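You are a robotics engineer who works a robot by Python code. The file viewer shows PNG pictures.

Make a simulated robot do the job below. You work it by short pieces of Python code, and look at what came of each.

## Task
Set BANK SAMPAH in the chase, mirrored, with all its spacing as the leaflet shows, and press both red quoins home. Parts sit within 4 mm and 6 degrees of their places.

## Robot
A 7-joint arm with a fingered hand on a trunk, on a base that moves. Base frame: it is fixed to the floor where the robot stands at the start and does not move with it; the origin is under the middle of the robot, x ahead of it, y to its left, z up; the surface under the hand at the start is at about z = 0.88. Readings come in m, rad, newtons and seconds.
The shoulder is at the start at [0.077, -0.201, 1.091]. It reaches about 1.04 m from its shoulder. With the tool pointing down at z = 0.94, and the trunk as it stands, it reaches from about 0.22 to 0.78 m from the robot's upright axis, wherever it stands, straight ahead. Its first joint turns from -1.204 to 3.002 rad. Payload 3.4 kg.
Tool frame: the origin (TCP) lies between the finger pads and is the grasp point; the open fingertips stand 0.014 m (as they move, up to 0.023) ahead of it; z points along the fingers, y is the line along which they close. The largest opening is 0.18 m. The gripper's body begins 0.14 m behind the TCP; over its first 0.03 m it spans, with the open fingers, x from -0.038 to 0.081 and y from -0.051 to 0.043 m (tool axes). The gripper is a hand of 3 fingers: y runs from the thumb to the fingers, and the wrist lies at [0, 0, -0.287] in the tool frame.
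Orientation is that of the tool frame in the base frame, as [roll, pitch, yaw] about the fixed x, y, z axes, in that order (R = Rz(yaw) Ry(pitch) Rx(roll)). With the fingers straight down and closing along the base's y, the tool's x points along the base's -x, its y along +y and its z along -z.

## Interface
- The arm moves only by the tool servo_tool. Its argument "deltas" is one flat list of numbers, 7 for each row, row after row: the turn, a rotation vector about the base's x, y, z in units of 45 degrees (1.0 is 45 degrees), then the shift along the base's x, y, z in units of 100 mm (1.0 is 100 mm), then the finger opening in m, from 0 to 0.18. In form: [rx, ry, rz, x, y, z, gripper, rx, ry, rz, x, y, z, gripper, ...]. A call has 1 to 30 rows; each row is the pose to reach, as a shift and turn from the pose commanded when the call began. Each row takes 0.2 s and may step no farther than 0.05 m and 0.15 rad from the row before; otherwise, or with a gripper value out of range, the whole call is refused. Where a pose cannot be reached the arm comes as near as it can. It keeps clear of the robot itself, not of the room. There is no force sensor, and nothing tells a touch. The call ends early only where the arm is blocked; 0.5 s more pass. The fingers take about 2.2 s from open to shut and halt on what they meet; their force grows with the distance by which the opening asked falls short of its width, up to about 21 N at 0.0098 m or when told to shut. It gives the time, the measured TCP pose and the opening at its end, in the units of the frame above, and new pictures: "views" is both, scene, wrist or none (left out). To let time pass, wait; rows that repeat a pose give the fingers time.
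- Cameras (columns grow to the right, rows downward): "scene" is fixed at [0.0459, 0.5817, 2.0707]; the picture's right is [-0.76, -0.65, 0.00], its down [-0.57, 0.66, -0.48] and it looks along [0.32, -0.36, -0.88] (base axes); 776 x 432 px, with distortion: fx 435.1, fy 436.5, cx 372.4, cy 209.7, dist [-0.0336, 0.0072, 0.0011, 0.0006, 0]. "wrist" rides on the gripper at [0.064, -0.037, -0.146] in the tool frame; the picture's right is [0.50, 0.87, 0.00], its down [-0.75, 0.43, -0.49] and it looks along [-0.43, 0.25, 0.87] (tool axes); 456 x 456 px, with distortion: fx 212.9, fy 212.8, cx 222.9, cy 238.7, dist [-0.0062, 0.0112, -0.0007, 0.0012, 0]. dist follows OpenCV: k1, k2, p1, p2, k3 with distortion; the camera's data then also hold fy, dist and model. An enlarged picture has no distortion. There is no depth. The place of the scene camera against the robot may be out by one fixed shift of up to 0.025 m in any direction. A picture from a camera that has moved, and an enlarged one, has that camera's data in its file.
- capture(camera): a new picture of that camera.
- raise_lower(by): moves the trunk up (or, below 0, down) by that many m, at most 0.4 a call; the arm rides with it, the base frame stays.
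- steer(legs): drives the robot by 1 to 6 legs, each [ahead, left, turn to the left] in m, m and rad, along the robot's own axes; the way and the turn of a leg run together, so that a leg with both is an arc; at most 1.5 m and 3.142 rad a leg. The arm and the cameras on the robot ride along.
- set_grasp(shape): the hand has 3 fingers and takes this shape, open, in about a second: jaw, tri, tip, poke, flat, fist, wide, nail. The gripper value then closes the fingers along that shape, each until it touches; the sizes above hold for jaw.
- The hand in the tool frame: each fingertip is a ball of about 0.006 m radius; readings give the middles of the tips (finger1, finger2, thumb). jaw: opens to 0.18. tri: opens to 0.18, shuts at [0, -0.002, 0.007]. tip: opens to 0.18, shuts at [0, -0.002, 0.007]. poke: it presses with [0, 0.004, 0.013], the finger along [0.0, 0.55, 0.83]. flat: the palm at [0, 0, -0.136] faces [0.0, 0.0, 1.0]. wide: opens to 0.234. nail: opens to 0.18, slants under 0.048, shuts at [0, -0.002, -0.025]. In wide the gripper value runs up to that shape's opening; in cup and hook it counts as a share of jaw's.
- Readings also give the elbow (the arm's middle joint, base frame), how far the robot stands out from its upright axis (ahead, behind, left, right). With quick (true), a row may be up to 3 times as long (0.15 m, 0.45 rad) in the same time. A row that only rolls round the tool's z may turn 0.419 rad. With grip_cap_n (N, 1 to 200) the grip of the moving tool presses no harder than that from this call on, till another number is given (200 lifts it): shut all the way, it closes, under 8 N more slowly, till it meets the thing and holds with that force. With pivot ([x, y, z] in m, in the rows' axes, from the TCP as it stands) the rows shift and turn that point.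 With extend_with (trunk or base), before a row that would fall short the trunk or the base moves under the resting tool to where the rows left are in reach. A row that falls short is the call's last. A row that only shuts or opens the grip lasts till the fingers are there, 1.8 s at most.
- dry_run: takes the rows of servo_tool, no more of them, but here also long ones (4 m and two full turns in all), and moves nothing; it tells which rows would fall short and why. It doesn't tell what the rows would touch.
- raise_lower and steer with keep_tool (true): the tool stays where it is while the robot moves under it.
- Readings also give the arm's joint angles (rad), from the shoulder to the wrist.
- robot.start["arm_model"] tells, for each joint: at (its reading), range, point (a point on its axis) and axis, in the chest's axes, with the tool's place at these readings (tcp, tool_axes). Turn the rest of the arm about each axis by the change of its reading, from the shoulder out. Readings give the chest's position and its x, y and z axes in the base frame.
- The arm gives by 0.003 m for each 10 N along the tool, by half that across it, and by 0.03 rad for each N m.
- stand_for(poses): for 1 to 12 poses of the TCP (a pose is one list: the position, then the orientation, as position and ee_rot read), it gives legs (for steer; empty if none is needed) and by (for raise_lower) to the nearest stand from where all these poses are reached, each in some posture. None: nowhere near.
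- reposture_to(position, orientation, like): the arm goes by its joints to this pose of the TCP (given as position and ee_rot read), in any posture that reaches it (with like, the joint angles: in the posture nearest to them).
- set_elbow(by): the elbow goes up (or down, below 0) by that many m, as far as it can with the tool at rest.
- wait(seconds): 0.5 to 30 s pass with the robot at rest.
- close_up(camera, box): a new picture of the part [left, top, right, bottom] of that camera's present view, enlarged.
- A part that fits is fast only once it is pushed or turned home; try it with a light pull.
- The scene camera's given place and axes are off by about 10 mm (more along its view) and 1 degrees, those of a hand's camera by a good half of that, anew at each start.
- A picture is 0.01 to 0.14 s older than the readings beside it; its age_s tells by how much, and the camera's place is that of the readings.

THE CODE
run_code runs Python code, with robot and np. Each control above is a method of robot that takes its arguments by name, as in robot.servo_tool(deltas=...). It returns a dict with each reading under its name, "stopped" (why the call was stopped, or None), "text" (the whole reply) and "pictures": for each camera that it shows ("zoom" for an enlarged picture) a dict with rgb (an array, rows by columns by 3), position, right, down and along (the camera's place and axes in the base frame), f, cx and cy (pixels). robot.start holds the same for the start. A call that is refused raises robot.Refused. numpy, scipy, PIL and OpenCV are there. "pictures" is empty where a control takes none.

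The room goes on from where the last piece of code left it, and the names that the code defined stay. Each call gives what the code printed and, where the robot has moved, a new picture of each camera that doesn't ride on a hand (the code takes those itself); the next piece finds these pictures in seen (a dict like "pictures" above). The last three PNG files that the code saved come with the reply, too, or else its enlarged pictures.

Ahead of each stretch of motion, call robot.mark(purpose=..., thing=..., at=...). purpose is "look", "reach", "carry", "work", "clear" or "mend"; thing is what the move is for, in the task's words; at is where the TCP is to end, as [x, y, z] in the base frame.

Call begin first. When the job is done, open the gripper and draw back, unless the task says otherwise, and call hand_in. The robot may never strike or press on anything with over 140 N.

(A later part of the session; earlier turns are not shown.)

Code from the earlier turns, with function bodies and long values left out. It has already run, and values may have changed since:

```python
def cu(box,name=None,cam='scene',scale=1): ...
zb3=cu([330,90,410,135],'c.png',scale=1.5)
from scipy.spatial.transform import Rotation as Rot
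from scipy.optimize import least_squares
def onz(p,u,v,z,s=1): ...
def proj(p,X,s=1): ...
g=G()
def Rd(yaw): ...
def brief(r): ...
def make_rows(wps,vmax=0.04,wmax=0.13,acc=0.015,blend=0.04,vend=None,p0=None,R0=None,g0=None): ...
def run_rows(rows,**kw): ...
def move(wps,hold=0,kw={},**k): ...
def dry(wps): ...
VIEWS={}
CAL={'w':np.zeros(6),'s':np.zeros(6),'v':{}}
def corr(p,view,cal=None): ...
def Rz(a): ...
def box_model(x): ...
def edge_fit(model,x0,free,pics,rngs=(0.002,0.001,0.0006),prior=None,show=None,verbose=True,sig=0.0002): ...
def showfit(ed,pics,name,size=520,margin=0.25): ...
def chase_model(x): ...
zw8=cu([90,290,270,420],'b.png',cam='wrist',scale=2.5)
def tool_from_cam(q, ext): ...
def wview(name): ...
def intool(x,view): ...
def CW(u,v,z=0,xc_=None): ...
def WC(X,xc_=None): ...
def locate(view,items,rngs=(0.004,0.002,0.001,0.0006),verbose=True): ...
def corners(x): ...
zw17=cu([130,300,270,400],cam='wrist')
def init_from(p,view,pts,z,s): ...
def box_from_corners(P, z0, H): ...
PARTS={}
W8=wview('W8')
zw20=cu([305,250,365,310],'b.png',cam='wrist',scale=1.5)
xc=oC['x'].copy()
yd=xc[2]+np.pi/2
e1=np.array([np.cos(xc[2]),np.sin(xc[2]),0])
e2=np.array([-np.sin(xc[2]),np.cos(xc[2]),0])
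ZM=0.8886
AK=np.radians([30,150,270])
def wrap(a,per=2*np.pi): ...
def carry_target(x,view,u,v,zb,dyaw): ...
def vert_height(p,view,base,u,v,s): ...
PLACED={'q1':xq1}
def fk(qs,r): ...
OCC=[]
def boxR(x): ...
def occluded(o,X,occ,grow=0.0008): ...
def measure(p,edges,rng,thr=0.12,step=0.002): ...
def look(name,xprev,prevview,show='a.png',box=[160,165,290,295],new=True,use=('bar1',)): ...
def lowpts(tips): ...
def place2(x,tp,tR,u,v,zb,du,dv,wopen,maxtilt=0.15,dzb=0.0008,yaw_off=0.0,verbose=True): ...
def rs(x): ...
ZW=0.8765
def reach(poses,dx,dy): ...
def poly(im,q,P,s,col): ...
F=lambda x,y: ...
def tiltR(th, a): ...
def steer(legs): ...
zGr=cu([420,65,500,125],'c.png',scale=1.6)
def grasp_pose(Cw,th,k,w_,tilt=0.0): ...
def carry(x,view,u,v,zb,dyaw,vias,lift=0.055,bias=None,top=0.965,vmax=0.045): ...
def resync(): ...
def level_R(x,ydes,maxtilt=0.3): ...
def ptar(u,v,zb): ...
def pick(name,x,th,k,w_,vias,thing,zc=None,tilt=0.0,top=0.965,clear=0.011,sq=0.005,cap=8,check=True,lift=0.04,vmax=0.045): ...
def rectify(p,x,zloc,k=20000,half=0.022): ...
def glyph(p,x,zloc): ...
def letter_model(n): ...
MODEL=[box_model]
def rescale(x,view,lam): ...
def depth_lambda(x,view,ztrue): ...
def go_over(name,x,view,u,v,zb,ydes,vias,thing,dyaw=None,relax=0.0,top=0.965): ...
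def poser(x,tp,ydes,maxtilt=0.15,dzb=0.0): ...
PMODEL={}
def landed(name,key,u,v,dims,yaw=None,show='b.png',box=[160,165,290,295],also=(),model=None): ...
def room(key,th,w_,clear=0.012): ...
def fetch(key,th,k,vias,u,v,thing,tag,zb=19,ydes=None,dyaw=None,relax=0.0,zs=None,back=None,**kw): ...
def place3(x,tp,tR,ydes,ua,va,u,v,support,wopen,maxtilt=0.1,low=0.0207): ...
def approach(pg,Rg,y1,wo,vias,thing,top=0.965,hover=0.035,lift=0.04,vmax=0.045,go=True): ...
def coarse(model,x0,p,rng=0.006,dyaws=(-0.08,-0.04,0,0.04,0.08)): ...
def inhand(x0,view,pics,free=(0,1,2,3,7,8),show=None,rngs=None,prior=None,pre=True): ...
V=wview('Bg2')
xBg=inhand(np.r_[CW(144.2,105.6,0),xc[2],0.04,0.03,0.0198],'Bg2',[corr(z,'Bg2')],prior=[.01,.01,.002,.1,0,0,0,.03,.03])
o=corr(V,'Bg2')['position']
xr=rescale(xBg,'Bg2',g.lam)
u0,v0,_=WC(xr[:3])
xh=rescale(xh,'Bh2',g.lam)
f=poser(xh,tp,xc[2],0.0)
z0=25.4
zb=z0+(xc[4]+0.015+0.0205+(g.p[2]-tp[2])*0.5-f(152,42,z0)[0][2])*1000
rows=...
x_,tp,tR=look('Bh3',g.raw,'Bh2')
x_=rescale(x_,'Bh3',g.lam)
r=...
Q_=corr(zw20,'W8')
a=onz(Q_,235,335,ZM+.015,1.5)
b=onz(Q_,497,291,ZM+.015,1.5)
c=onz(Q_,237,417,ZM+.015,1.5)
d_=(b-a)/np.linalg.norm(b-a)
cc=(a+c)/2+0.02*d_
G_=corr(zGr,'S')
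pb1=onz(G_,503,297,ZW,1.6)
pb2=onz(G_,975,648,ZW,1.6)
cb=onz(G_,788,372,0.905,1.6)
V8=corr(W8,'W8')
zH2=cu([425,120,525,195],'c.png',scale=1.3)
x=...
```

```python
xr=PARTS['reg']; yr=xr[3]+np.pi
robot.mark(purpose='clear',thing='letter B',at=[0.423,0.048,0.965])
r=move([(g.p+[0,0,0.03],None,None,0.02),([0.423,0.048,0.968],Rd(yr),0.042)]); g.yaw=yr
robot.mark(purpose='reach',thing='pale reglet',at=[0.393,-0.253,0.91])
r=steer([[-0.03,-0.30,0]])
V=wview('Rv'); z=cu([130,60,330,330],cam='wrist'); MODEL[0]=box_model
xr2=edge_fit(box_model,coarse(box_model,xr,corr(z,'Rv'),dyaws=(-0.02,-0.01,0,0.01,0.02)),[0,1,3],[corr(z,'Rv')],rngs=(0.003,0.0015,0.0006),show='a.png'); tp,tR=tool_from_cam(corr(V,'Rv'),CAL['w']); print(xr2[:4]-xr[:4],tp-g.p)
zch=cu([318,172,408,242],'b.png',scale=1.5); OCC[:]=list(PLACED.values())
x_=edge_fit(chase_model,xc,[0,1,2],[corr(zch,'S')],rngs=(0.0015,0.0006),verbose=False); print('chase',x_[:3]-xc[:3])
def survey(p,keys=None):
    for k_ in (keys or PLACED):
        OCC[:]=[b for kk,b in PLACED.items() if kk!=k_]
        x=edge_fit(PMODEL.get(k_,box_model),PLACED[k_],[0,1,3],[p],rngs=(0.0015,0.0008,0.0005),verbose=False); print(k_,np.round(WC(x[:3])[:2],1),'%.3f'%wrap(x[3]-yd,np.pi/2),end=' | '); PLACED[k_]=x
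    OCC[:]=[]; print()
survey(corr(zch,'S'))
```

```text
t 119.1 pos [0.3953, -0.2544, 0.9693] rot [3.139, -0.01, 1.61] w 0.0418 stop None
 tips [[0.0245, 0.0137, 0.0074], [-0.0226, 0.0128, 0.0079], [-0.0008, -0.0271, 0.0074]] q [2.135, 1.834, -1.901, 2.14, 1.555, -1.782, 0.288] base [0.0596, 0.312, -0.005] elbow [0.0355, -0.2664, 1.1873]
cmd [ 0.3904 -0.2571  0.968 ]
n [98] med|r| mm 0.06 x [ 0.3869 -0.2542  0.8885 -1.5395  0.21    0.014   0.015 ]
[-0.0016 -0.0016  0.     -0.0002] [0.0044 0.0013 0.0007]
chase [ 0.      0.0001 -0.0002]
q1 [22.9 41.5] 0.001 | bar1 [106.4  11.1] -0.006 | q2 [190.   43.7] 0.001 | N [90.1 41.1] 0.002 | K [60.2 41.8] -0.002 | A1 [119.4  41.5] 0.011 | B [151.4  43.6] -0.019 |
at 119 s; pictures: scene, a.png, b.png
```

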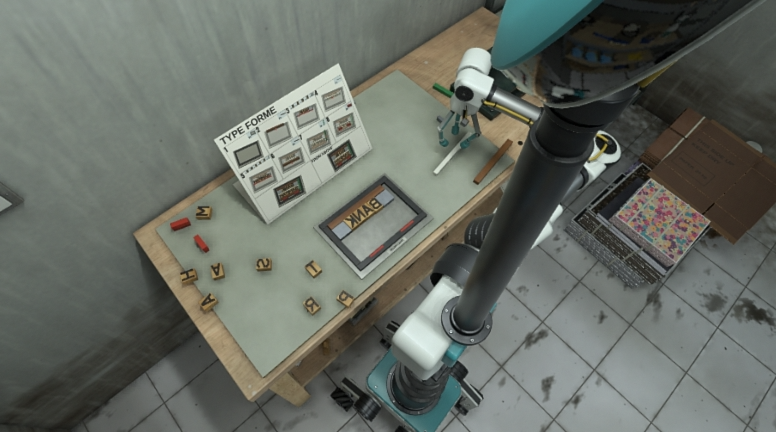

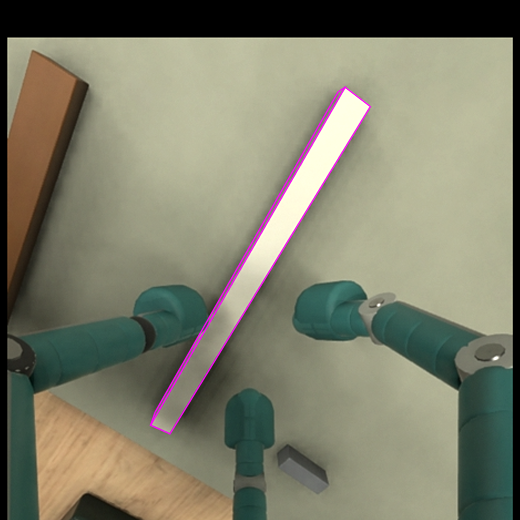

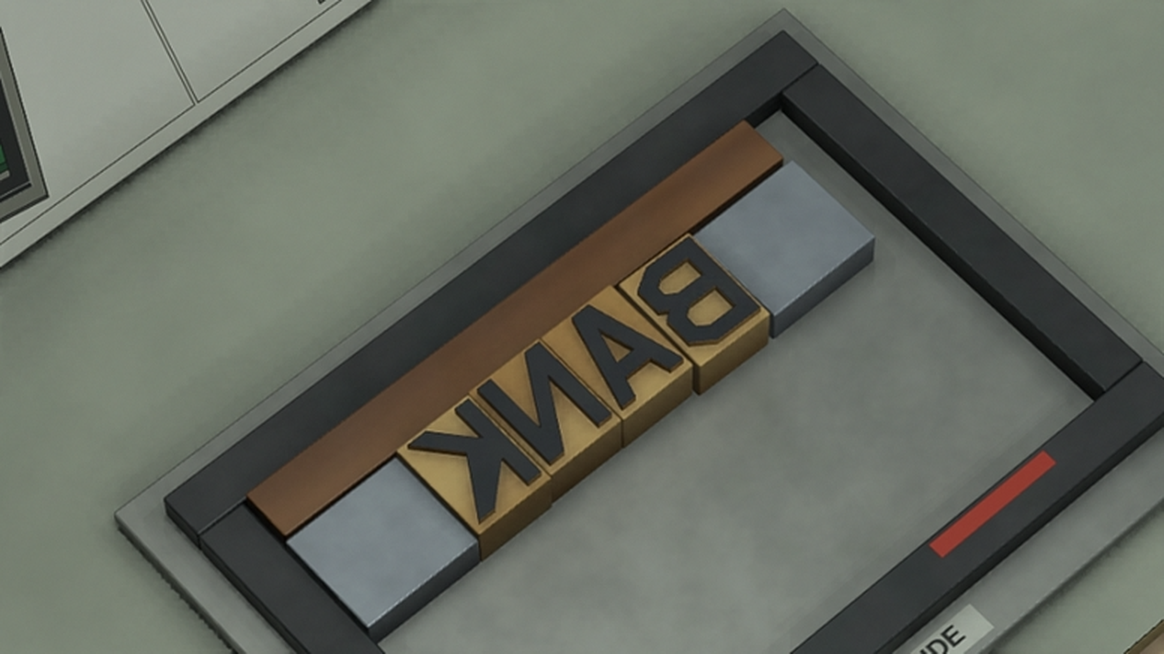

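```python
g.p=tp+np.r_[(xr-xr2)[:2],-0.0004]; BIAS=np.zeros(3); g.R=Rz(0.006)@g.R
Rg=Rd(yr); pg=np.r_[xr[:2],ZM+0.0213]+0.00375*Rg[:,1]
rows=make_rows([(pg+[0,0,0.03],Rg,0.040),(pg,Rg,0.040,0.012)]); rows+=[rows[-1],(pg,Rg,0.011),(pg,Rg,0.011)]
r=run_rows(rows,grip_cap_n=8); brief(r)
BB=[130,50,340,330]
V=wview('Rg'); z=cu(BB,cam='wrist'); xrg=edge_fit(box_model,np.r_[coarse(box_model,xr,corr(z,'Rg'),dyaws=np.arange(-0.04,0.041,0.01)),0,0],[0,1,2,3,7,8],[corr(z,'Rg')],rngs=(0.003,0.0015,0.0006),prior=[.01,.01,.002,.1,.05,.05],show='c.png'); print(intool(xrg,'Rg')[0]); g.lam=1.0
def inhand(x0,view,pics,free=(0,1,2,3,7,8),show=None,rngs=None,prior=None,pre=True):
    x0=np.r_[x0,0,0][:9] if len(x0)<9 else np.array(x0); long_=x0[4]>0.1
    if pre: x0=coarse(MODEL[0],x0,pics[0],rng=0.0048 if long_ else 0.006,dyaws=np.arange(-0.06,0.061,0.01) if long_ else np.arange(-0.09,0.091,0.03))
    pr=np.array([.01,.01,.002,.1,0,0,0,.05,.05] if prior is None else prior)[list(free)]
    return edge_fit(MODEL[0],x0,free,pics,rngs=(0.004,0.003,0.0015,0.001,0.0006) if long_ else (0.0015,0.001,0.0006),prior=pr,show=show)
def go_over(name,x,view,u,v,zb,ydes,vias,thing,dyaw=None,relax=0.0,top=0.965,box=[160,165,290,295],zend=9):
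    dy=wrap(ydes-x[3]) if dyaw is None else dyaw+wrap(ydes-x[3]-dyaw)
    wps,pt=carry(rescale(x,view,g.lam),view,u,v,zb,dy+relax,vias,top=top); t=dry(wps)
    if 'every row' not in t: print(t); return None,None,None
    robot.mark(purpose='carry',thing=thing,at=list(map(float,pt-[0,0,(zb-zend)/1000])))
    r=move(wps,hold=1,vmax=0.045,wmax=0.14); brief(r); g.yaw+=dy+relax
    if g.fail: return None,None,None
    xh,tp,tR=look(name,x,view,box=box); g.raw=xh; xh=rescale(xh,name,g.lam); print('rescaled',WC(xh[:3]))
    return xh,tp,tR
if abs(xrg[2]-ZM)<0.003:
    xh,tp,tR=go_over('Rh',xrg,'Rg',109,99,19,xc[2]-np.pi/2,[],'pale reglet',box=BB,zend=0,top=0.958)
```

```text
t 121.9 pos [0.3911, -0.2531, 0.9108] rot [3.139, -0.01, 1.61] w 0.0168 stop None
 tips [[0.0068, 0.0073, 0.0047], [-0.0071, 0.0061, 0.0046], [-0.0003, -0.0149, 0.0071]] q [2.068, 1.861, -2.005, 2.149, 1.468, -1.637, 0.274] base [0.0596, 0.3123, -0.005] elbow [0.0206, -0.2638, 1.1796]
n [84] med|r| mm 0.05 x [ 0.3871 -0.2524  0.8869 -1.55    0.21    0.014   0.015   0.0698 -0.0184]
[ 0.0011 -0.0041  0.0141]
would fall short: row 2, 3 (row 2: joint 4 at its end (1 is at the shoulder); short by 0.173 m and 0.07 rad; another posture of the arm reaches the last pose; with extend_with the robot looks for a place from which the rows are in reach)
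fingertips at the last pose, as now bent (base frame): [[0.414, 0.121, 0.932], [0.411, 0.108, 0.932], [0.391, 0.118, 0.93]]
at 122 s; pictures: scene, c.png
```

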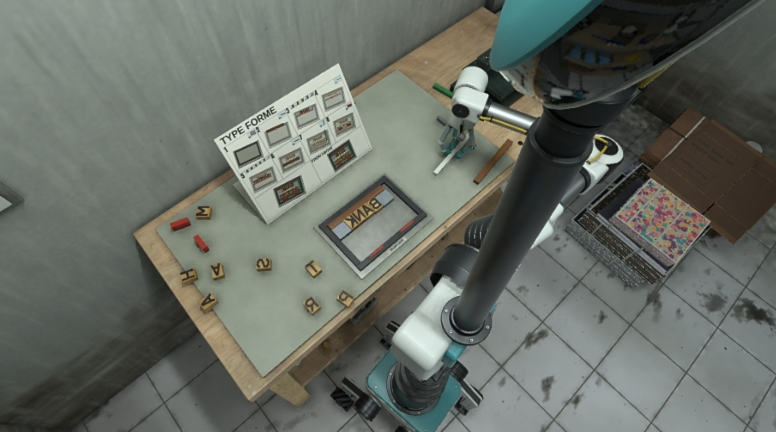

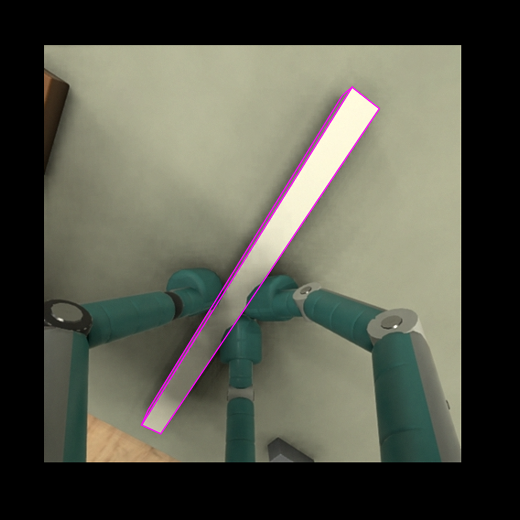

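```python
robot.mark(purpose='carry',thing='pale reglet',at=list(map(float,CW(106,95,21))))
r=move([(g.p+[0,0,0.04],None,None,0.02)])
r=robot.steer(legs=[[-0.11,0,0]],keep_tool=True); g.last=r; brief(r); print(g.p)
dy=wrap(xc[2]-np.pi/2-xrg[3]); tp0,_=tool_from_cam(corr(VIEWS['Rg'],'Rg'),CAL['w'])
pt=CW(110,99,19)+Rz(dy)@(tp0-xrg[:3]); wps=[(np.r_[pt[:2],0.953],Rz(dy)@g.R,None),(pt,None,None,0.012)]
t=dry(wps); print(t)
if 'every row' in t:
    r=move(wps,hold=1); brief(r); g.yaw+=dy
    xh,tp,tR=look('Rh',xrg,'Rg',box=BB)
```

```text
t 126.0 pos [0.3942, -0.2513, 0.9507] rot [3.139, -0.01, 1.611] w 0.0148 stop None
 tips [[0.005, 0.0092, 0.0066], [-0.0056, 0.007, 0.0051], [0.0003, -0.0133, 0.0071]] q [2.0, 1.543, -1.923, 1.878, 1.592, -1.592, 0.297] base [-0.0518, 0.3142, 0.003] elbow [0.0253, -0.2714, 1.2322]
[ 0.3922 -0.2525  0.9499]
every row is in reach
fingertips at the last pose, as now bent (base frame): [[0.417, 0.12, 0.932], [0.415, 0.109, 0.933], [0.396, 0.117, 0.931]]
t 129.0 pos [0.411, 0.1166, 0.9388] rot [3.138, -0.009, 1.457] w 0.0148 stop None
 tips [[0.005, 0.0092, 0.0066], [-0.0056, 0.007, 0.0051], [0.0003, -0.0133, 0.0071]] q [1.89, 0.986, -1.895, 2.3, 1.616, -1.395, 1.403] base [-0.0516, 0.3143, 0.003] elbow [0.2103, -0.1905, 1.2858]
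Rh n 328 med 0.13 [ 0.0015 -0.0001  0.0008  0.0007 -0.0002 -0.0007] tcp [0.4111 0.1151 0.9378] -cmd [0.0044 0.0005 0.0008] [ 0.0089 -0.0045  0.0092]
n [71] med|r| mm 0.09 x [ 0.3996  0.1083  0.9317 -1.6563  0.21    0.014   0.015   0.1378  0.1728]
held at [118.4525 101.0415  35.3652] yaw err 0.04908843772327076 seat [-0.0081 -0.0106 -0.0015] was [ 0.0011 -0.0041  0.0141]
[[14.0, 112.1, 52.7], [13.6, 98.2, 54.5], [220.6, 101.9, 16.5], [220.3, 88.1, 18.4]]
at 129 s; pictures: scene, a.png
```

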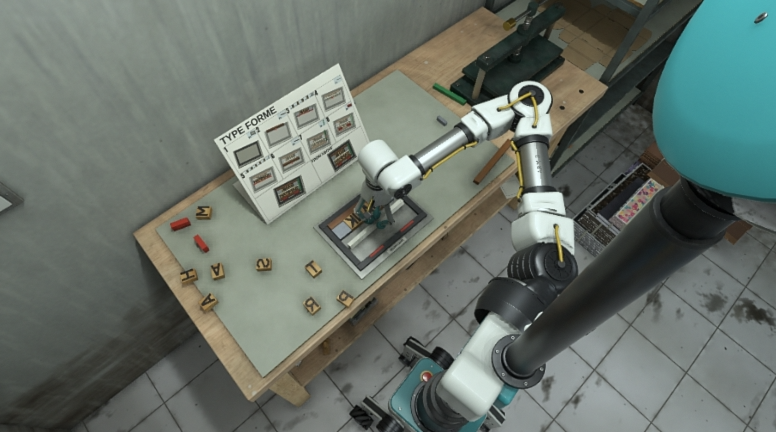

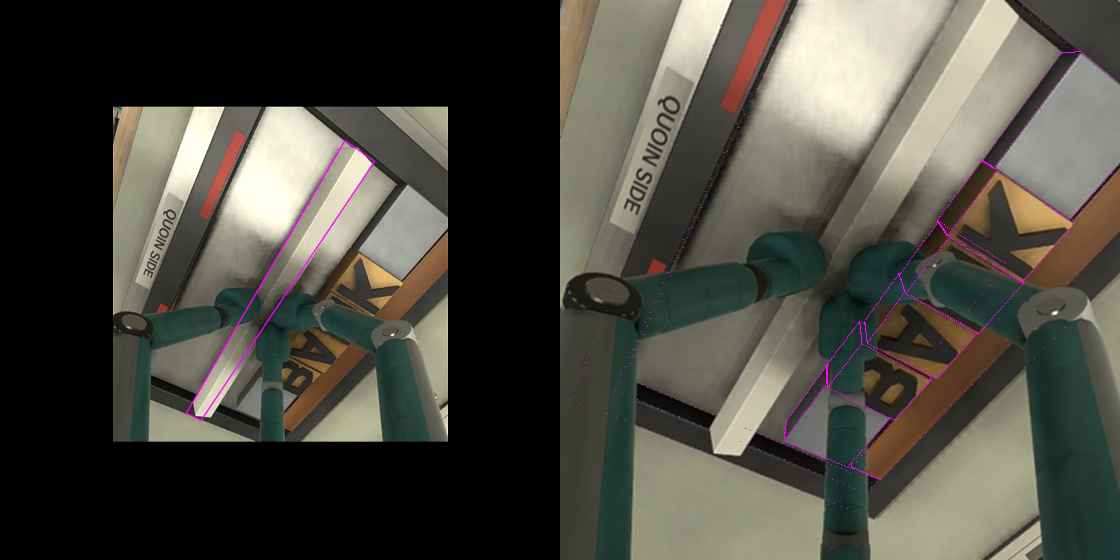

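```python
zr1=cu(BB,'a.png',cam='wrist',scale=2); zr2=cu([325,180,415,250],'b.png',scale=2)
```

```text
at 129 s; pictures: a.png, b.png
```

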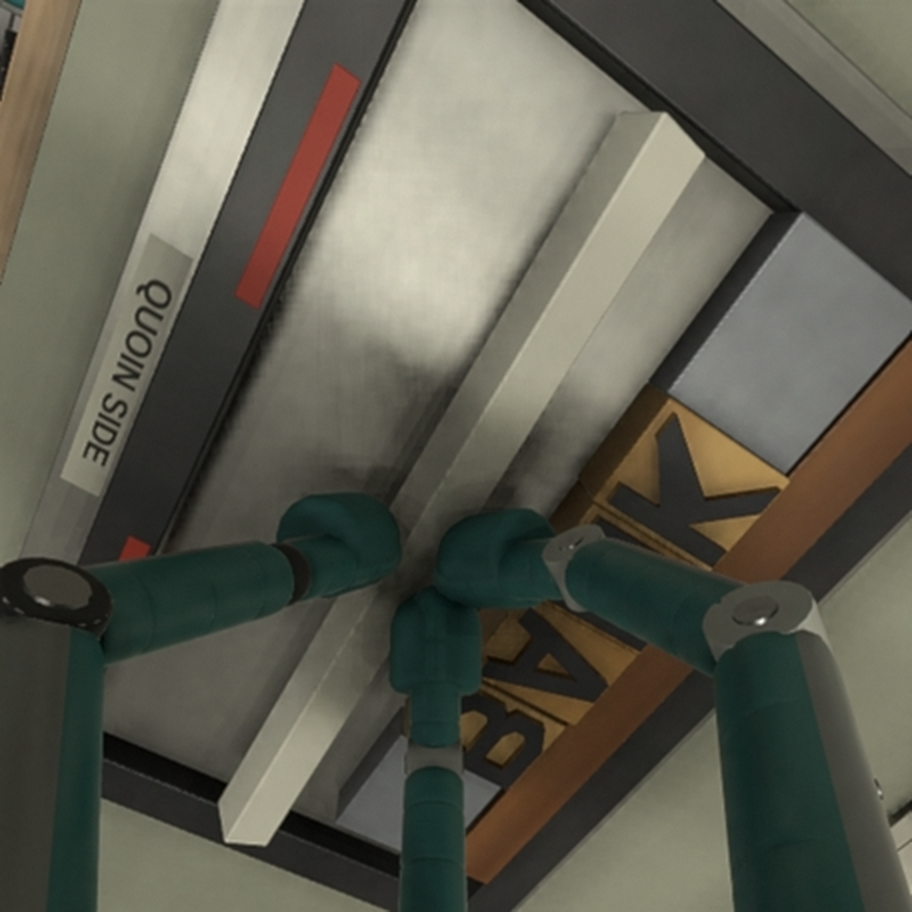

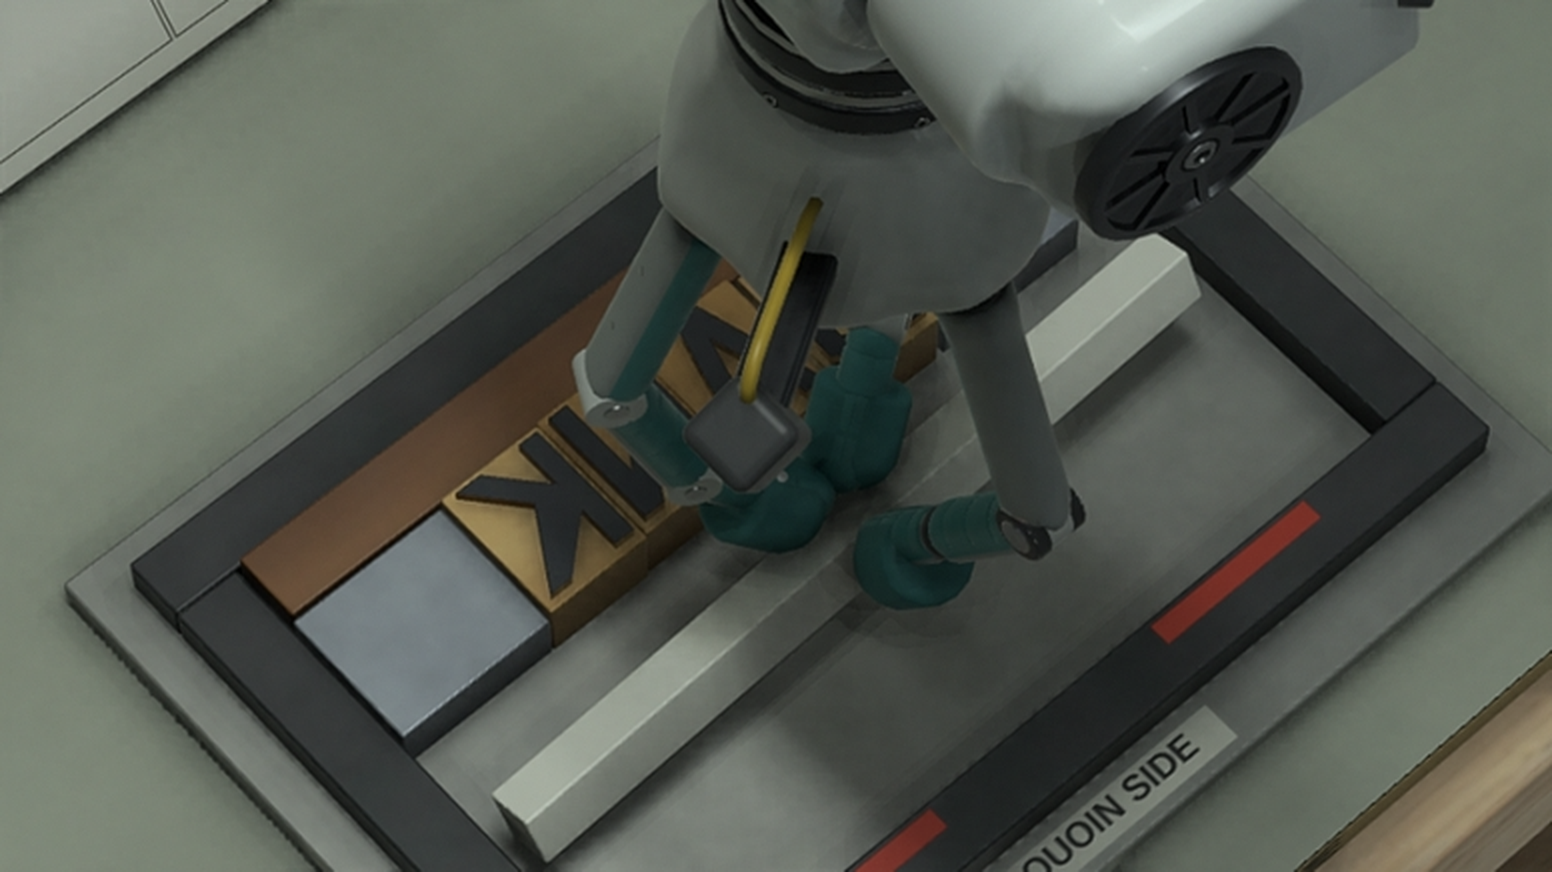

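```python
loc=np.array([[-.105,-.007,.0075],[-.105,.007,.0075],[-.105,-.007,-.0075],[.105,-.007,.0075],[.105,.007,.0075],[.105,-.007,-.0075]])
uw=np.array([(665,112),(706,156),(616,114),(226,843),(266,845),(219,803)]); us=np.array([(529,823),(495,794),(546,862),(1187,252),(1158,234),(1201,293)])
A_=corr(zr1,'Rh'); S_=corr(zr2,'S')
def mk(v): return np.r_[v[:4],0.21,0.014,0.015,v[4:6]]
def rs(v):
    x=mk(v); X=x[:3]+[0,0,.0075]+loc@boxR(x).T; return np.r_[(proj(A_,X,2)-uw).ravel(),(proj(S_,X,2)-us).ravel()]
sol=least_squares(rs,np.r_[CW(108,97,12),xc[2]-np.pi/2,-0.6,0],x_scale=[.001]*3+[.01]*3); print(np.round(sol.fun,1))
xh=edge_fit(box_model,mk(sol.x),[0,1,2,3,7,8],[A_,S_],rngs=(0.001,0.0006),show='a.png'); print(WC(xh[:3]),xh[3]-xc[2]+np.pi/2,intool(xh,'Rh')[0]); print(np.round([WC(X) for X in corners(xh)],1))
```

```text
[-2.8  0.4 -2.7  1.4  2.7 -2.8 -2.6 -2.6 -0.1 -1.1 -1.7 -0.7 -1.5 -0.2 -3.5 -1.5  2.3 -0.4  2.2  0.8 -7.8 -6.2  2.7  1.5]
n [103, 109] med|r| mm 0.08 x [ 0.4066  0.1158  0.9106 -1.6928  0.21    0.014   0.015  -0.3507 -0.0693]
[110.0271  95.1985  14.2388] 0.012644535817768698 [ 0.     -0.0046  0.0197]
[[  5.7 105.7   9.8]
 [  5.9  92.5   5. ]
 [215.2 103.   24.4]
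 [215.4  89.9  19.6]
 [  4.7 100.5  23.9]
 [  4.9  87.4  19.1]
 [214.2  97.9  38.4]
 [214.3  84.7  33.6]]
at 129 s; pictures: a.png
```

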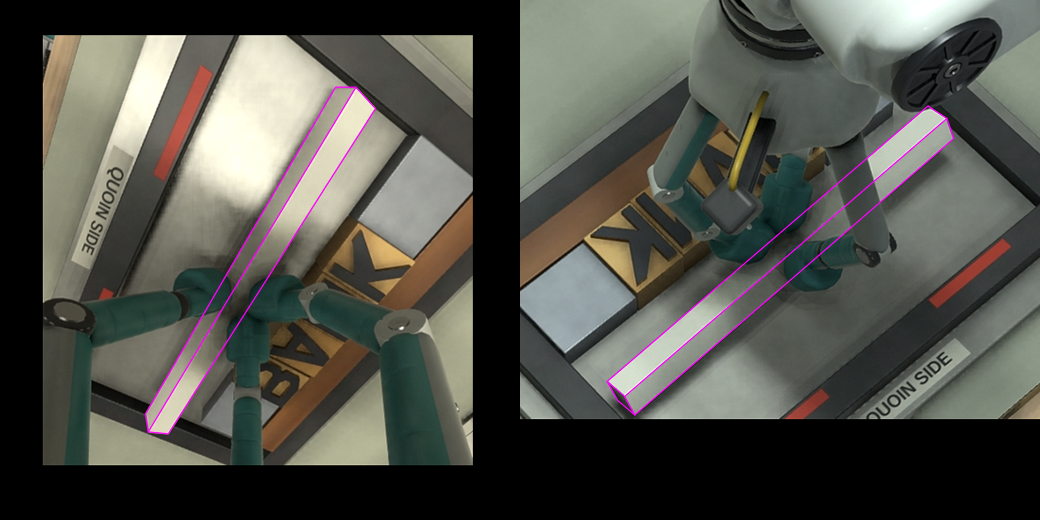

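```python
p0=g.p.copy(); gr=g.grip; R1=Rz(-0.012)@g.R; pa=p0+0.0043*e2-0.001*e1
rows=[(p0+0.003*e2+[0,0,-0.003],R1,gr),(pa+[0,0,-0.008],R1,gr),(pa+[0,0,-0.012],R1,gr),(pa+[0,0,-0.0135],R1,gr),(pa+[0,0,-0.0135],R1,gr),(pa+[0,0,-0.0135],R1,0.032),(pa+[0,0,-0.0135],R1,0.032)]
r=run_rows(rows); brief(r)
zr2=cu([325,180,415,250]); x0=np.r_[CW(106,99,0),xc[2]-np.pi/2,0.21,0.014,0.015]
x_=edge_fit(box_model,coarse(box_model,x0,corr(zr2,'S'),dyaws=np.arange(-0.04,0.041,0.01)),[0,1,3,5,6],[corr(zr2,'S')],rngs=(0.002,0.001,0.0006),show='a.png'); print(WC(x_[:3]),wrap(x_[3]-yd,np.pi))
V=wview('Rp'); za=cu([0,0,456,400],cam='wrist'); OCC[:]=list(PLACED.values())+[x_]; tp,tR=locate('Rp',[(za,chase_model(xc))]); OCC[:]=[]
```

```text
t 131.1 pos [0.4081, 0.1192, 0.9252] rot [3.137, -0.012, 1.446] w 0.0307 stop None
 tips [[0.0201, 0.0117, 0.0083], [-0.0203, 0.0104, 0.008], [0.0003, -0.0212, 0.0074]] q [1.862, 0.976, -1.908, 2.302, 1.583, -1.375, 1.428] base [-0.0516, 0.3143, 0.003] elbow [0.2184, -0.1864, 1.2799]
n [101] med|r| mm 0.06 x [ 0.402   0.1211  0.8964 -1.7145  0.21    0.0137  0.0153]
[105.4499 100.3892   0.    ] -0.00906266729915739
Rp n 207 med 0.14 [ 0.0019 -0.0002  0.0002 -0.0002 -0.0007 -0.0015] tcp [0.4101 0.119  0.9243] -cmd [ 0.0038 -0.      0.0008] [ 0.0096 -0.0026  0.0131]
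at 131 s; pictures: scene, a.png
```

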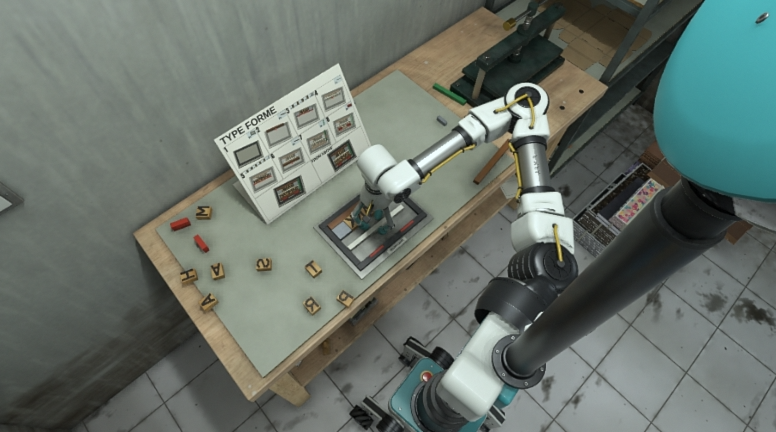

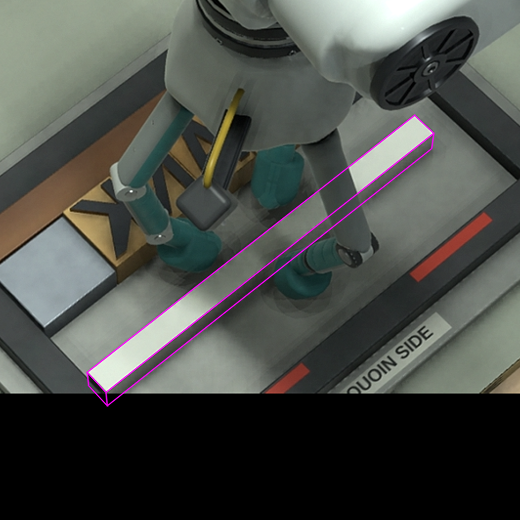

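```python
PLACED['reg']=np.r_[x_[:4],0.21,0.014,0.015]
g.p=tp.copy(); g.R=tR.copy(); g.yaw=1.446
def thumb_pose(u,v,z,w_,tilt,head=None,yaw=None):
    head=xc[2] if head is None else head
    R=tiltR(head,tilt)@Rd(head+np.pi/2); ct=np.array([0,-(w_/2+0.006)+0.0058,0.012]); return (CW(u,v,z)-R@ct,R,w_)
w1=thumb_pose(107,111,37,0.04,0.05); w2=thumb_pose(107,113,31,0.11,0.27); w3=thumb_pose(107,112.5,12,0.11,0.27); w4=thumb_pose(107,73.6,12,0.11,0.27)
t=dry([w1,w2,w3,w4]); print(t)
if 'every row' in t:
    robot.mark(purpose='work',thing='pale reglet',at=list(map(float,w4[0])))
    rows=make_rows([w1+(0.012,),w2+(0.012,)],wmax=0.05); print(len(rows)); rows+=[rows[-1]]
    rows+=make_rows([w3+(0.01,0.003),thumb_pose(107,80,12,0.11,0.27)+(0.008,),w4+(0.003,)],p0=w2[0],R0=w2[1],g0=0.11); rows+=[rows[-1]]; print(len(rows))
    r=run_rows(rows); brief(r)
    V=wview('Rq'); za=cu([0,0,456,400],'b.png',cam='wrist',scale=1.6); tp,tR=locate('Rq',[(za,chase_model(xc))])
    PLACED['reg'][:3]=CW(105.5,67.5,0); zch=cu([318,172,408,242],'a.png',scale=1.5); survey(corr(zch,'S'))
```

```text
every row is in reach
fingertips at the last pose, as now bent (base frame): [[0.492, 0.128, 0.93], [0.486, 0.089, 0.93], [0.457, 0.113, 0.921]]
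7
18
t 134.8 pos [0.477, 0.1098, 0.9347] rot [2.878, -0.001, 1.432] w 0.1096 stop None
 tips [[0.0522, 0.0301, 0.0085], [-0.0521, 0.0306, 0.0066], [0.0002, -0.0615, 0.0078]] q [1.862, 0.977, -1.96, 2.316, 1.274, -1.325, 1.518] base [-0.0516, 0.3143, 0.003] elbow [0.2178, -0.1873, 1.2772]
Rq n 207 med 0.29 [-0.0002 -0.0001  0.0007  0.0005  0.0008  0.0001] tcp [0.4758 0.1089 0.9349] -cmd [-0.0021 -0.0003  0.0003] [ 0.0018  0.0034 -0.0032]
q1 [22.9 41.7] -0.000 | bar1 [106.5  11. ] -0.005 | q2 [189.7  43.6] 0.004 | N [89.  41.3] -0.002 | K [60.2 41.9] -0.003 | A1 [120.   41.7] 0.001 | B [151.7  43.3] -0.010 | reg [105.2  67.3] -0.013 |
at 135 s; pictures: scene, b.png, a.png
```

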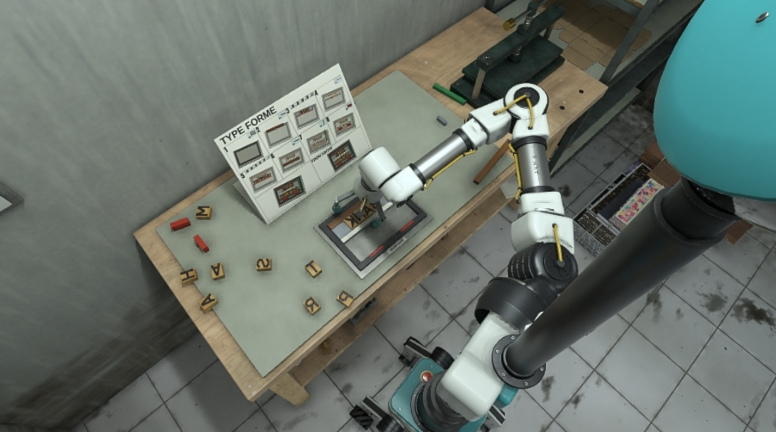

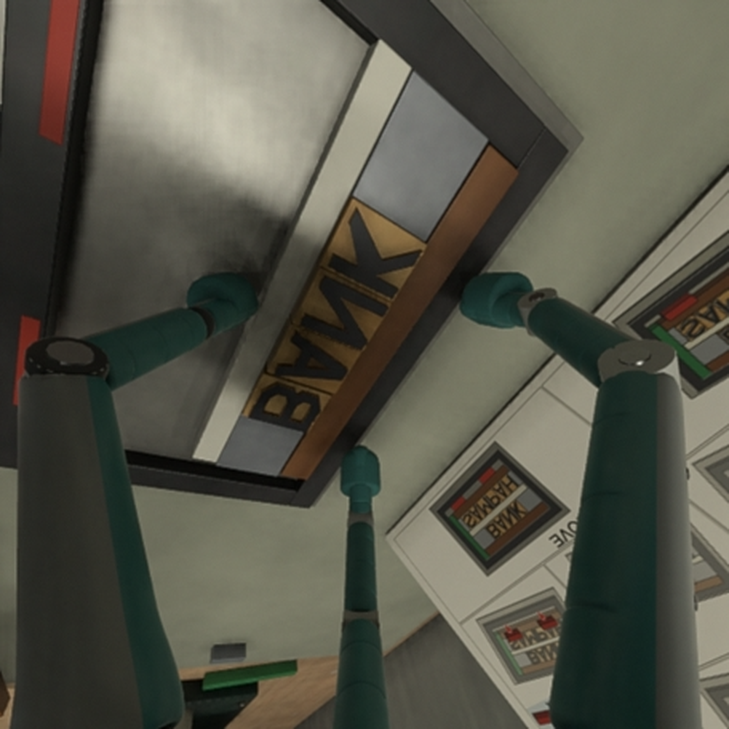

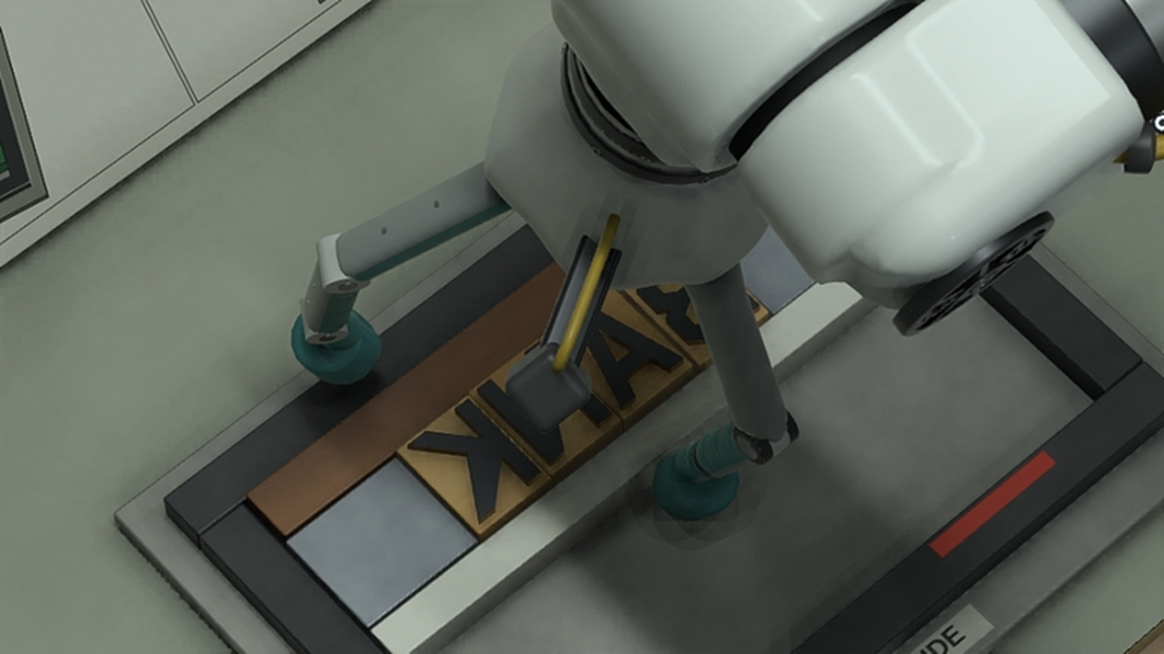

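```python
zb=cu([100,10,340,330],cam='wrist'); x0=PLACED['reg'].copy(); x0[:3]=CW(105.5,69.8,0); x0[3]=xc[2]-np.pi/2-0.01
OCC[:]=[b for k_,b in PLACED.items() if k_!='reg']; x_=edge_fit(box_model,x0,[0,1,3],[corr(zb,'Rq'),corr(zch,'S')],rngs=(0.001,0.0006),show='a.png'); OCC[:]=[]; print(WC(x_[:3]),wrap(x_[3]-yd,np.pi))
print('thumb contact',WC(tp+tR@np.array([0,-0.0615+0.0058,0.012])))
```

```text
n [88, 72] med|r| mm 0.17 x [ 0.4323  0.117   0.8964 -1.7116  0.21    0.014   0.015 ]
[105.435   69.8027   0.    ] -0.0061988933342664865
thumb contact [107.426   76.1923  12.3367]
at 135 s; pictures: a.png
```

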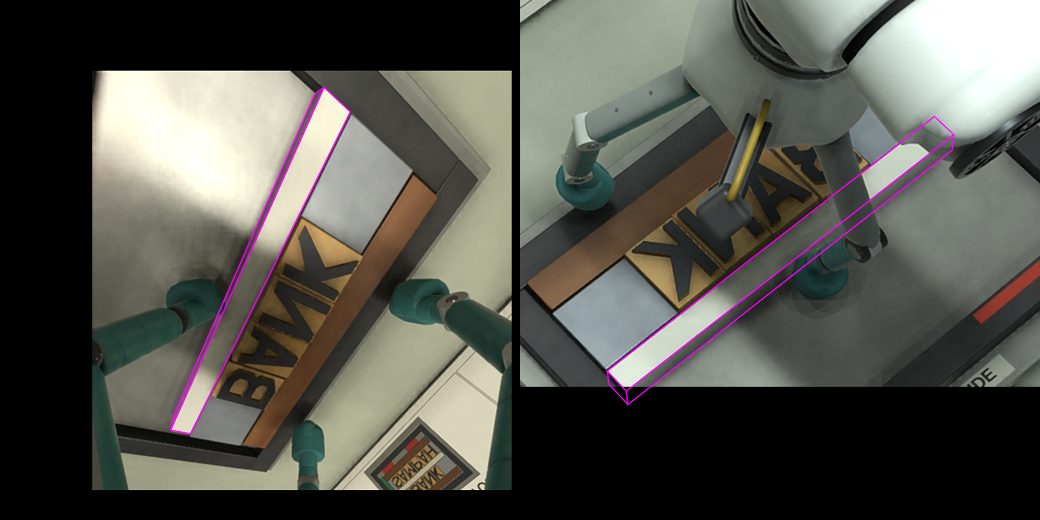

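```python
p0=g.p.copy(); gr=g.grip; R0_=g.R.copy()
r=run_rows([(p0+0.002*e1,R0_,gr),(p0+0.0038*e1,R0_,gr),(p0+0.0046*e1,R0_,gr),(p0+0.0046*e1,R0_,gr)]); brief(r)
V=wview('Rq2'); za=cu([0,0,456,400],cam='wrist'); tp,tR=locate('Rq2',[(za,chase_model(xc))])
PLACED['reg']=x_.copy(); PLACED['reg'][:3]=CW(105.4,67.6,0); PLACED['q2'][:3]=CW(190,40.8,0); PLACED['B'][:3]=CW(151.4,40.8,0)
zb=cu([130,10,370,330],'a.png',cam='wrist',scale=1.8); survey(corr(zb,'Rq2'))
zch=cu([318,172,408,242]); OCC[:]=list(PLACED.values()); x_=edge_fit(chase_model,xc,[0,1,2],[corr(zch,'S')],rngs=(0.0015,0.0006),verbose=False); print('chase',x_[:3]-xc[:3]); OCC[:]=[]
```

```text
t 136.1 pos [0.4803, 0.11, 0.935] rot [2.878, -0.001, 1.432] w 0.1116 stop None
 tips [[0.0522, 0.0301, 0.0085], [-0.0521, 0.0306, 0.0066], [0.0004, -0.0636, 0.0083]] q [1.861, 0.972, -1.957, 2.3, 1.279, -1.323, 1.508] base [-0.0516, 0.3143, 0.003] elbow [0.2206, -0.1866, 1.2778]
Rq2 n 207 med 0.35 [ 0.0015 -0.001   0.0006 -0.0004  0.0002  0.0001] tcp [0.4807 0.1087 0.9352] -cmd [-0.0018  0.0001  0.0006] [ 0.0001  0.0064 -0.0026]
q1 [23.5 40.2] 0.003 | bar1 [107.    9.8] 0.001 | q2 [191.4  40.1] -0.001 | N [89.7 41.3] 0.002 | K [60.  41.1] -0.007 | A1 [120.6  40. ] -0.009 | B [151.9  40.1] 0.004 | reg [105.9  66.7] -0.001 | 
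chase [-0.      0.0001 -0.0005]
at 136 s; pictures: scene, a.png
```

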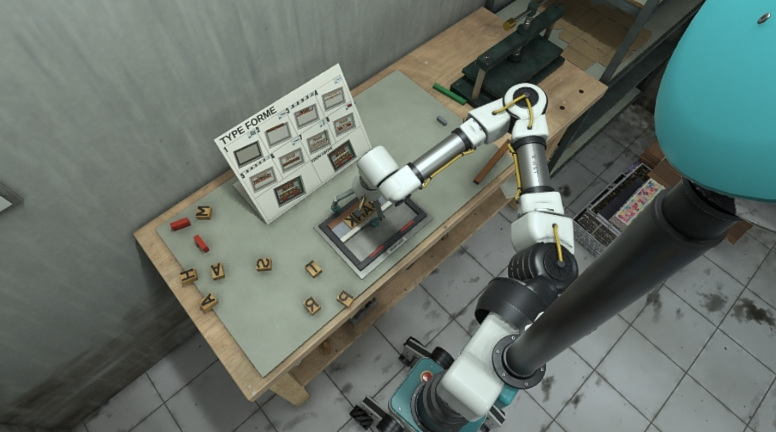

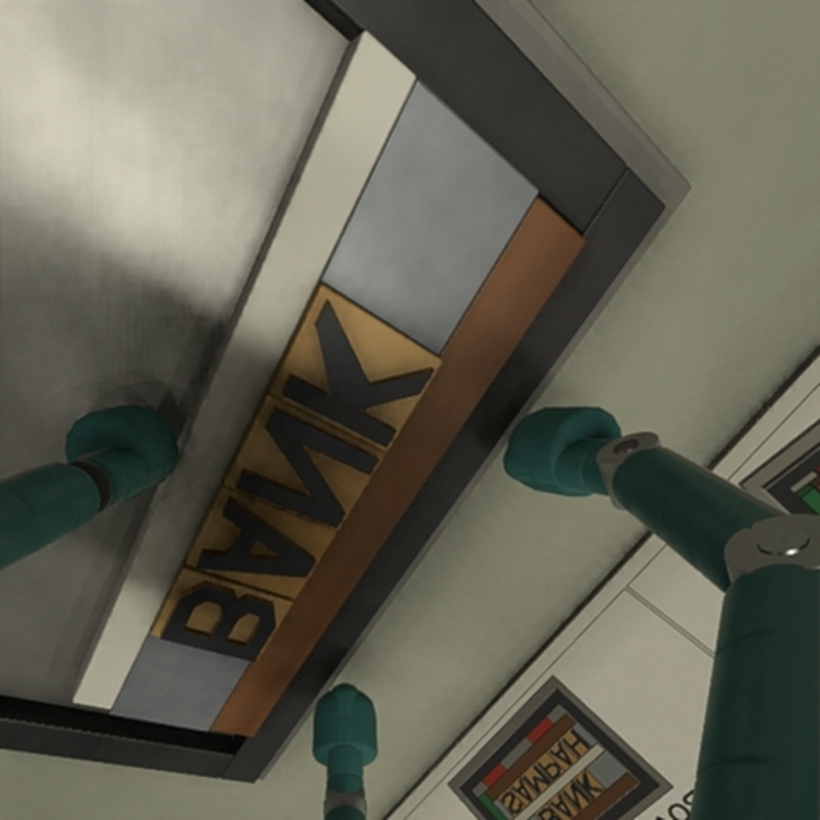

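```python
for k_,(u,v) in dict(q1=(22.9,40.2),K=(60.4,40.2),N=(90.4,40.2),A1=(120.5,40.2),B=(151.4,40.2),q2=(190.6,40.2),reg=(105.5,67.2),bar1=(106.5,10.1)).items():
    PLACED[k_][:3]=CW(u,v,0); PLACED[k_][3]-=wrap(PLACED[k_][3]-yd,np.pi/2)
g.p=tp.copy(); g.R=tR.copy(); g.yaw=1.432
def approach(pg,Rg,y1,wo,vias,thing,top=0.965,hover=0.035,lift=0.04,vmax=0.045,go=True,first=None):
    pts=[np.r_[g.p[:2],max(g.p[2]+lift*0.8,top-0.005)] if first is None else np.array(first)]+[np.r_[v_,top] if len(v_)==2 else np.array(v_) for v_ in vias]+[np.r_[pg[:2],max(pg[2]+hover+0.015,top-0.005)]]
    L=np.r_[0,np.cumsum([np.linalg.norm(b-a) for a,b in zip(pts,pts[1:])])]; f=L/L[-1]
    y0=np.arctan2(g.R[1,0],g.R[0,0]); y0=g.yaw+wrap(y0-g.yaw)
    T0=Rot.from_matrix(g.R@Rd(y0).T).as_rotvec(); T1=Rot.from_matrix(Rg@Rd(y1).T).as_rotvec()
    Rf=lambda s:Rot.from_rotvec(T0*(1-s)+T1*s).as_matrix()@Rd(y0+(y1-y0)*s)
    wps=[(pts[0],None,None,0.025)]+[(p_,Rf(fi),wo) for p_,fi in zip(pts[1:],f[1:])]+[(pg+[0,0,hover],Rg,wo,0.015)]
    t=dry(wps+[(pg,Rg,wo)])
    if 'every row' not in t or not go: print(t); return False
    robot.mark(purpose='reach',thing=thing,at=list(map(float,pg)))
    r=move(wps,hold=1,vmax=vmax,wmax=0.14); g.yaw=y1; brief(r); return not g.fail
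def hover_fit(name,x,box=[165,150,285,280],show='a.png'):
    V=wview(name); z=cu(box,cam='wrist'); x2=inhand(x,name,[corr(z,name)],free=(0,1,3))[:7]; showfit(MODEL[0](x2),[corr(z,name)],show,size=420,margin=0.7)
    tp,tR=tool_from_cam(corr(V,name),CAL['w']); print('fit-known',(x2-x[:7])[:4],'tp-cmd',tp-g.p); return x2,tp,tR
xt=PARTS['t1'].copy(); xt[3]-=np.pi; MODEL[0]=box_model
pg,Rg,wc=grasp_pose(np.r_[xt[:2],ZM+0.010],xt[3]-np.pi/2,1,0.04); wo=2*((0.04+0.02)/np.sqrt(3)-0.006)
ok=approach(pg,Rg,xt[3]-np.pi/2+AK[1],wo,[(0.48,-0.1,0.975)],'thin spacer',first=g.p+[0,0,0.04]-0.012*e1)
if ok: x2,tp,tR=hover_fit('T1v',xt)
```

```text
t 139.9 pos [0.4953, -0.3543, 0.9425] rot [3.138, 0.0, 0.89] w 0.0568 stop None
 tips [[0.0301, 0.017, 0.0065], [-0.0301, 0.0174, 0.007], [-0.0001, -0.0349, 0.0079]] q [1.745, 1.23, -1.768, 1.211, 1.627, -1.515, 0.656] base [-0.0516, 0.3143, 0.003] elbow [0.1367, -0.2381, 1.2497]
n [84] med|r| mm 0.10 x [ 0.4957 -0.3431  0.8885 -0.1524  0.04    0.012   0.015   0.      0.    ]
fit-known [-0.0011 -0.0017  0.      0.0003] tp-cmd [ 0.0001 -0.0016 -0.0021]
at 140 s; pictures: scene, a.png
```

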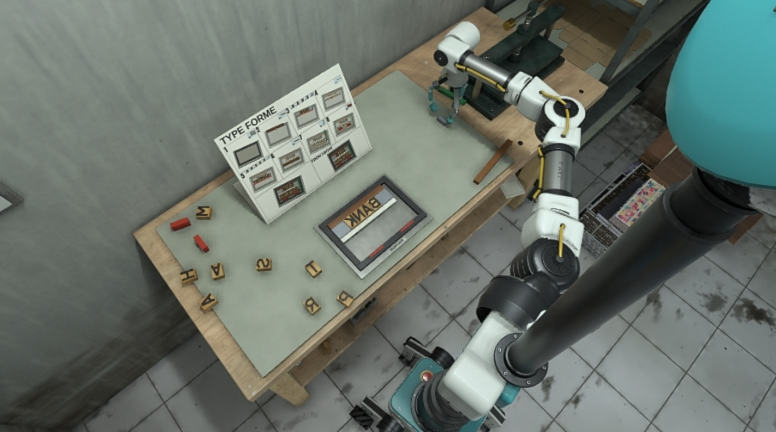

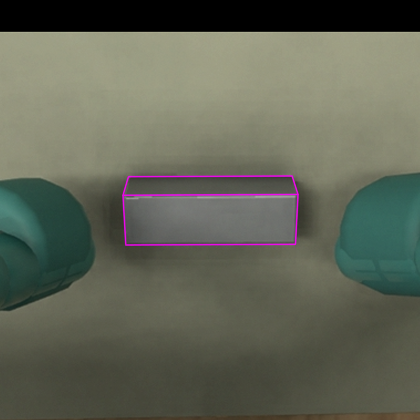

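```python
def close_on(name,x2,pg2,Rg,wo,wclose,cap=8,zs=None,box=[160,165,290,295]):
    rows=make_rows([(pg2+[0,0,0.02],Rg,wo),(pg2,Rg,wo,0.012)]); rows+=[rows[-1],(pg2,Rg,wclose),(pg2,Rg,wclose)]
    r=run_rows(rows,grip_cap_n=cap); brief(r)
    V=wview(name); z=cu(box,cam='wrist'); xx=inhand(x2,name,[corr(z,name)]); print('seat',intool(xx,name)[0]); showfit(MODEL[0](xx),[corr(z,name)],'c.png',size=420,margin=0.7 if x2[4]<0.1 else 0.05)
    return xx
pg2=pg+np.r_[(x2-xt)[:2],0]+(g.p-tp)*[1,1,0.8]; g.wc=wc
xx=close_on('T1g',x2,pg2,Rg,wo,wc-0.007)
tp,tR=tool_from_cam(corr(VIEWS['T1g'],'T1g'),CAL['w']); V=VIEWS['T1g']; o=corr(V,'T1g')['position']; dz=(V['tcp'][2]-tp[2])/2
g.lam=(o[2]+dz-(ZM+0.0075))/(o[2]-(xx[2]+0.0075)); print(g.lam)
if abs(g.lam-1)<0.025 and g.last['grip_width']>wc-0.012:
    xh,tp,tR=go_over('T1h',xx,'T1g',11,99,20,xc[2],[],'thin spacer',zend=13)
```

```text
t 142.5 pos [0.4927, -0.3545, 0.9099] rot [3.136, 0.0, 0.89] w 0.0394 stop None
 tips [[0.0201, 0.0169, 0.0071], [-0.0113, 0.0063, 0.002], [0.0001, -0.0253, 0.0062]] q [1.684, 1.234, -1.77, 1.216, 1.628, -1.452, 0.66] base [-0.0516, 0.3143, 0.003] elbow [0.1383, -0.2407, 1.2411]
n [62] med|r| mm 0.05 x [ 0.4951 -0.3487  0.8865 -0.2576  0.04    0.012   0.015   0.0086  0.0355]
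seat [ 0.0073 -0.0026  0.0172]
0.982886197770693
t 147.1 pos [0.413, 0.2085, 0.9385] rot [3.136, 0.0, 1.014] w 0.0394 stop None
 tips [[0.0236, 0.0145, 0.0069], [-0.0134, 0.0086, 0.0038], [-0.0003, -0.026, 0.0064]] q [1.583, 0.771, -1.564, 2.251, 1.538, -1.581, 2.039] base [-0.0516, 0.3143, 0.003] elbow [0.2788, -0.1323, 1.2276]
T1h n 440 med 0.16 [ 0.0018 -0.0008  0.0012 -0.0014 -0.0004  0.0003] tcp [0.4147 0.2073 0.9389] -cmd [0.0003 0.0015 0.0006] [-0.0048 -0.0062 -0.0037]
n [59] med|r| mm 0.02 x [ 0.4143  0.2184  0.915  -0.0449  0.04    0.012   0.015   0.0021  0.0006]
held at [  7.3987 101.3444  18.6268] yaw err 0.08973780488633154 seat [ 0.0092 -0.0064  0.0163] was [ 0.0073 -0.0026  0.0172]
[[15.2, 120.7, 18.6], [3.2, 121.8, 18.7], [11.6, 80.9, 18.6], [-0.4, 82.0, 18.6]]
rescaled [  6.2824 101.4796  21.4023]
at 147 s; pictures: scene, c.png, a.png
```

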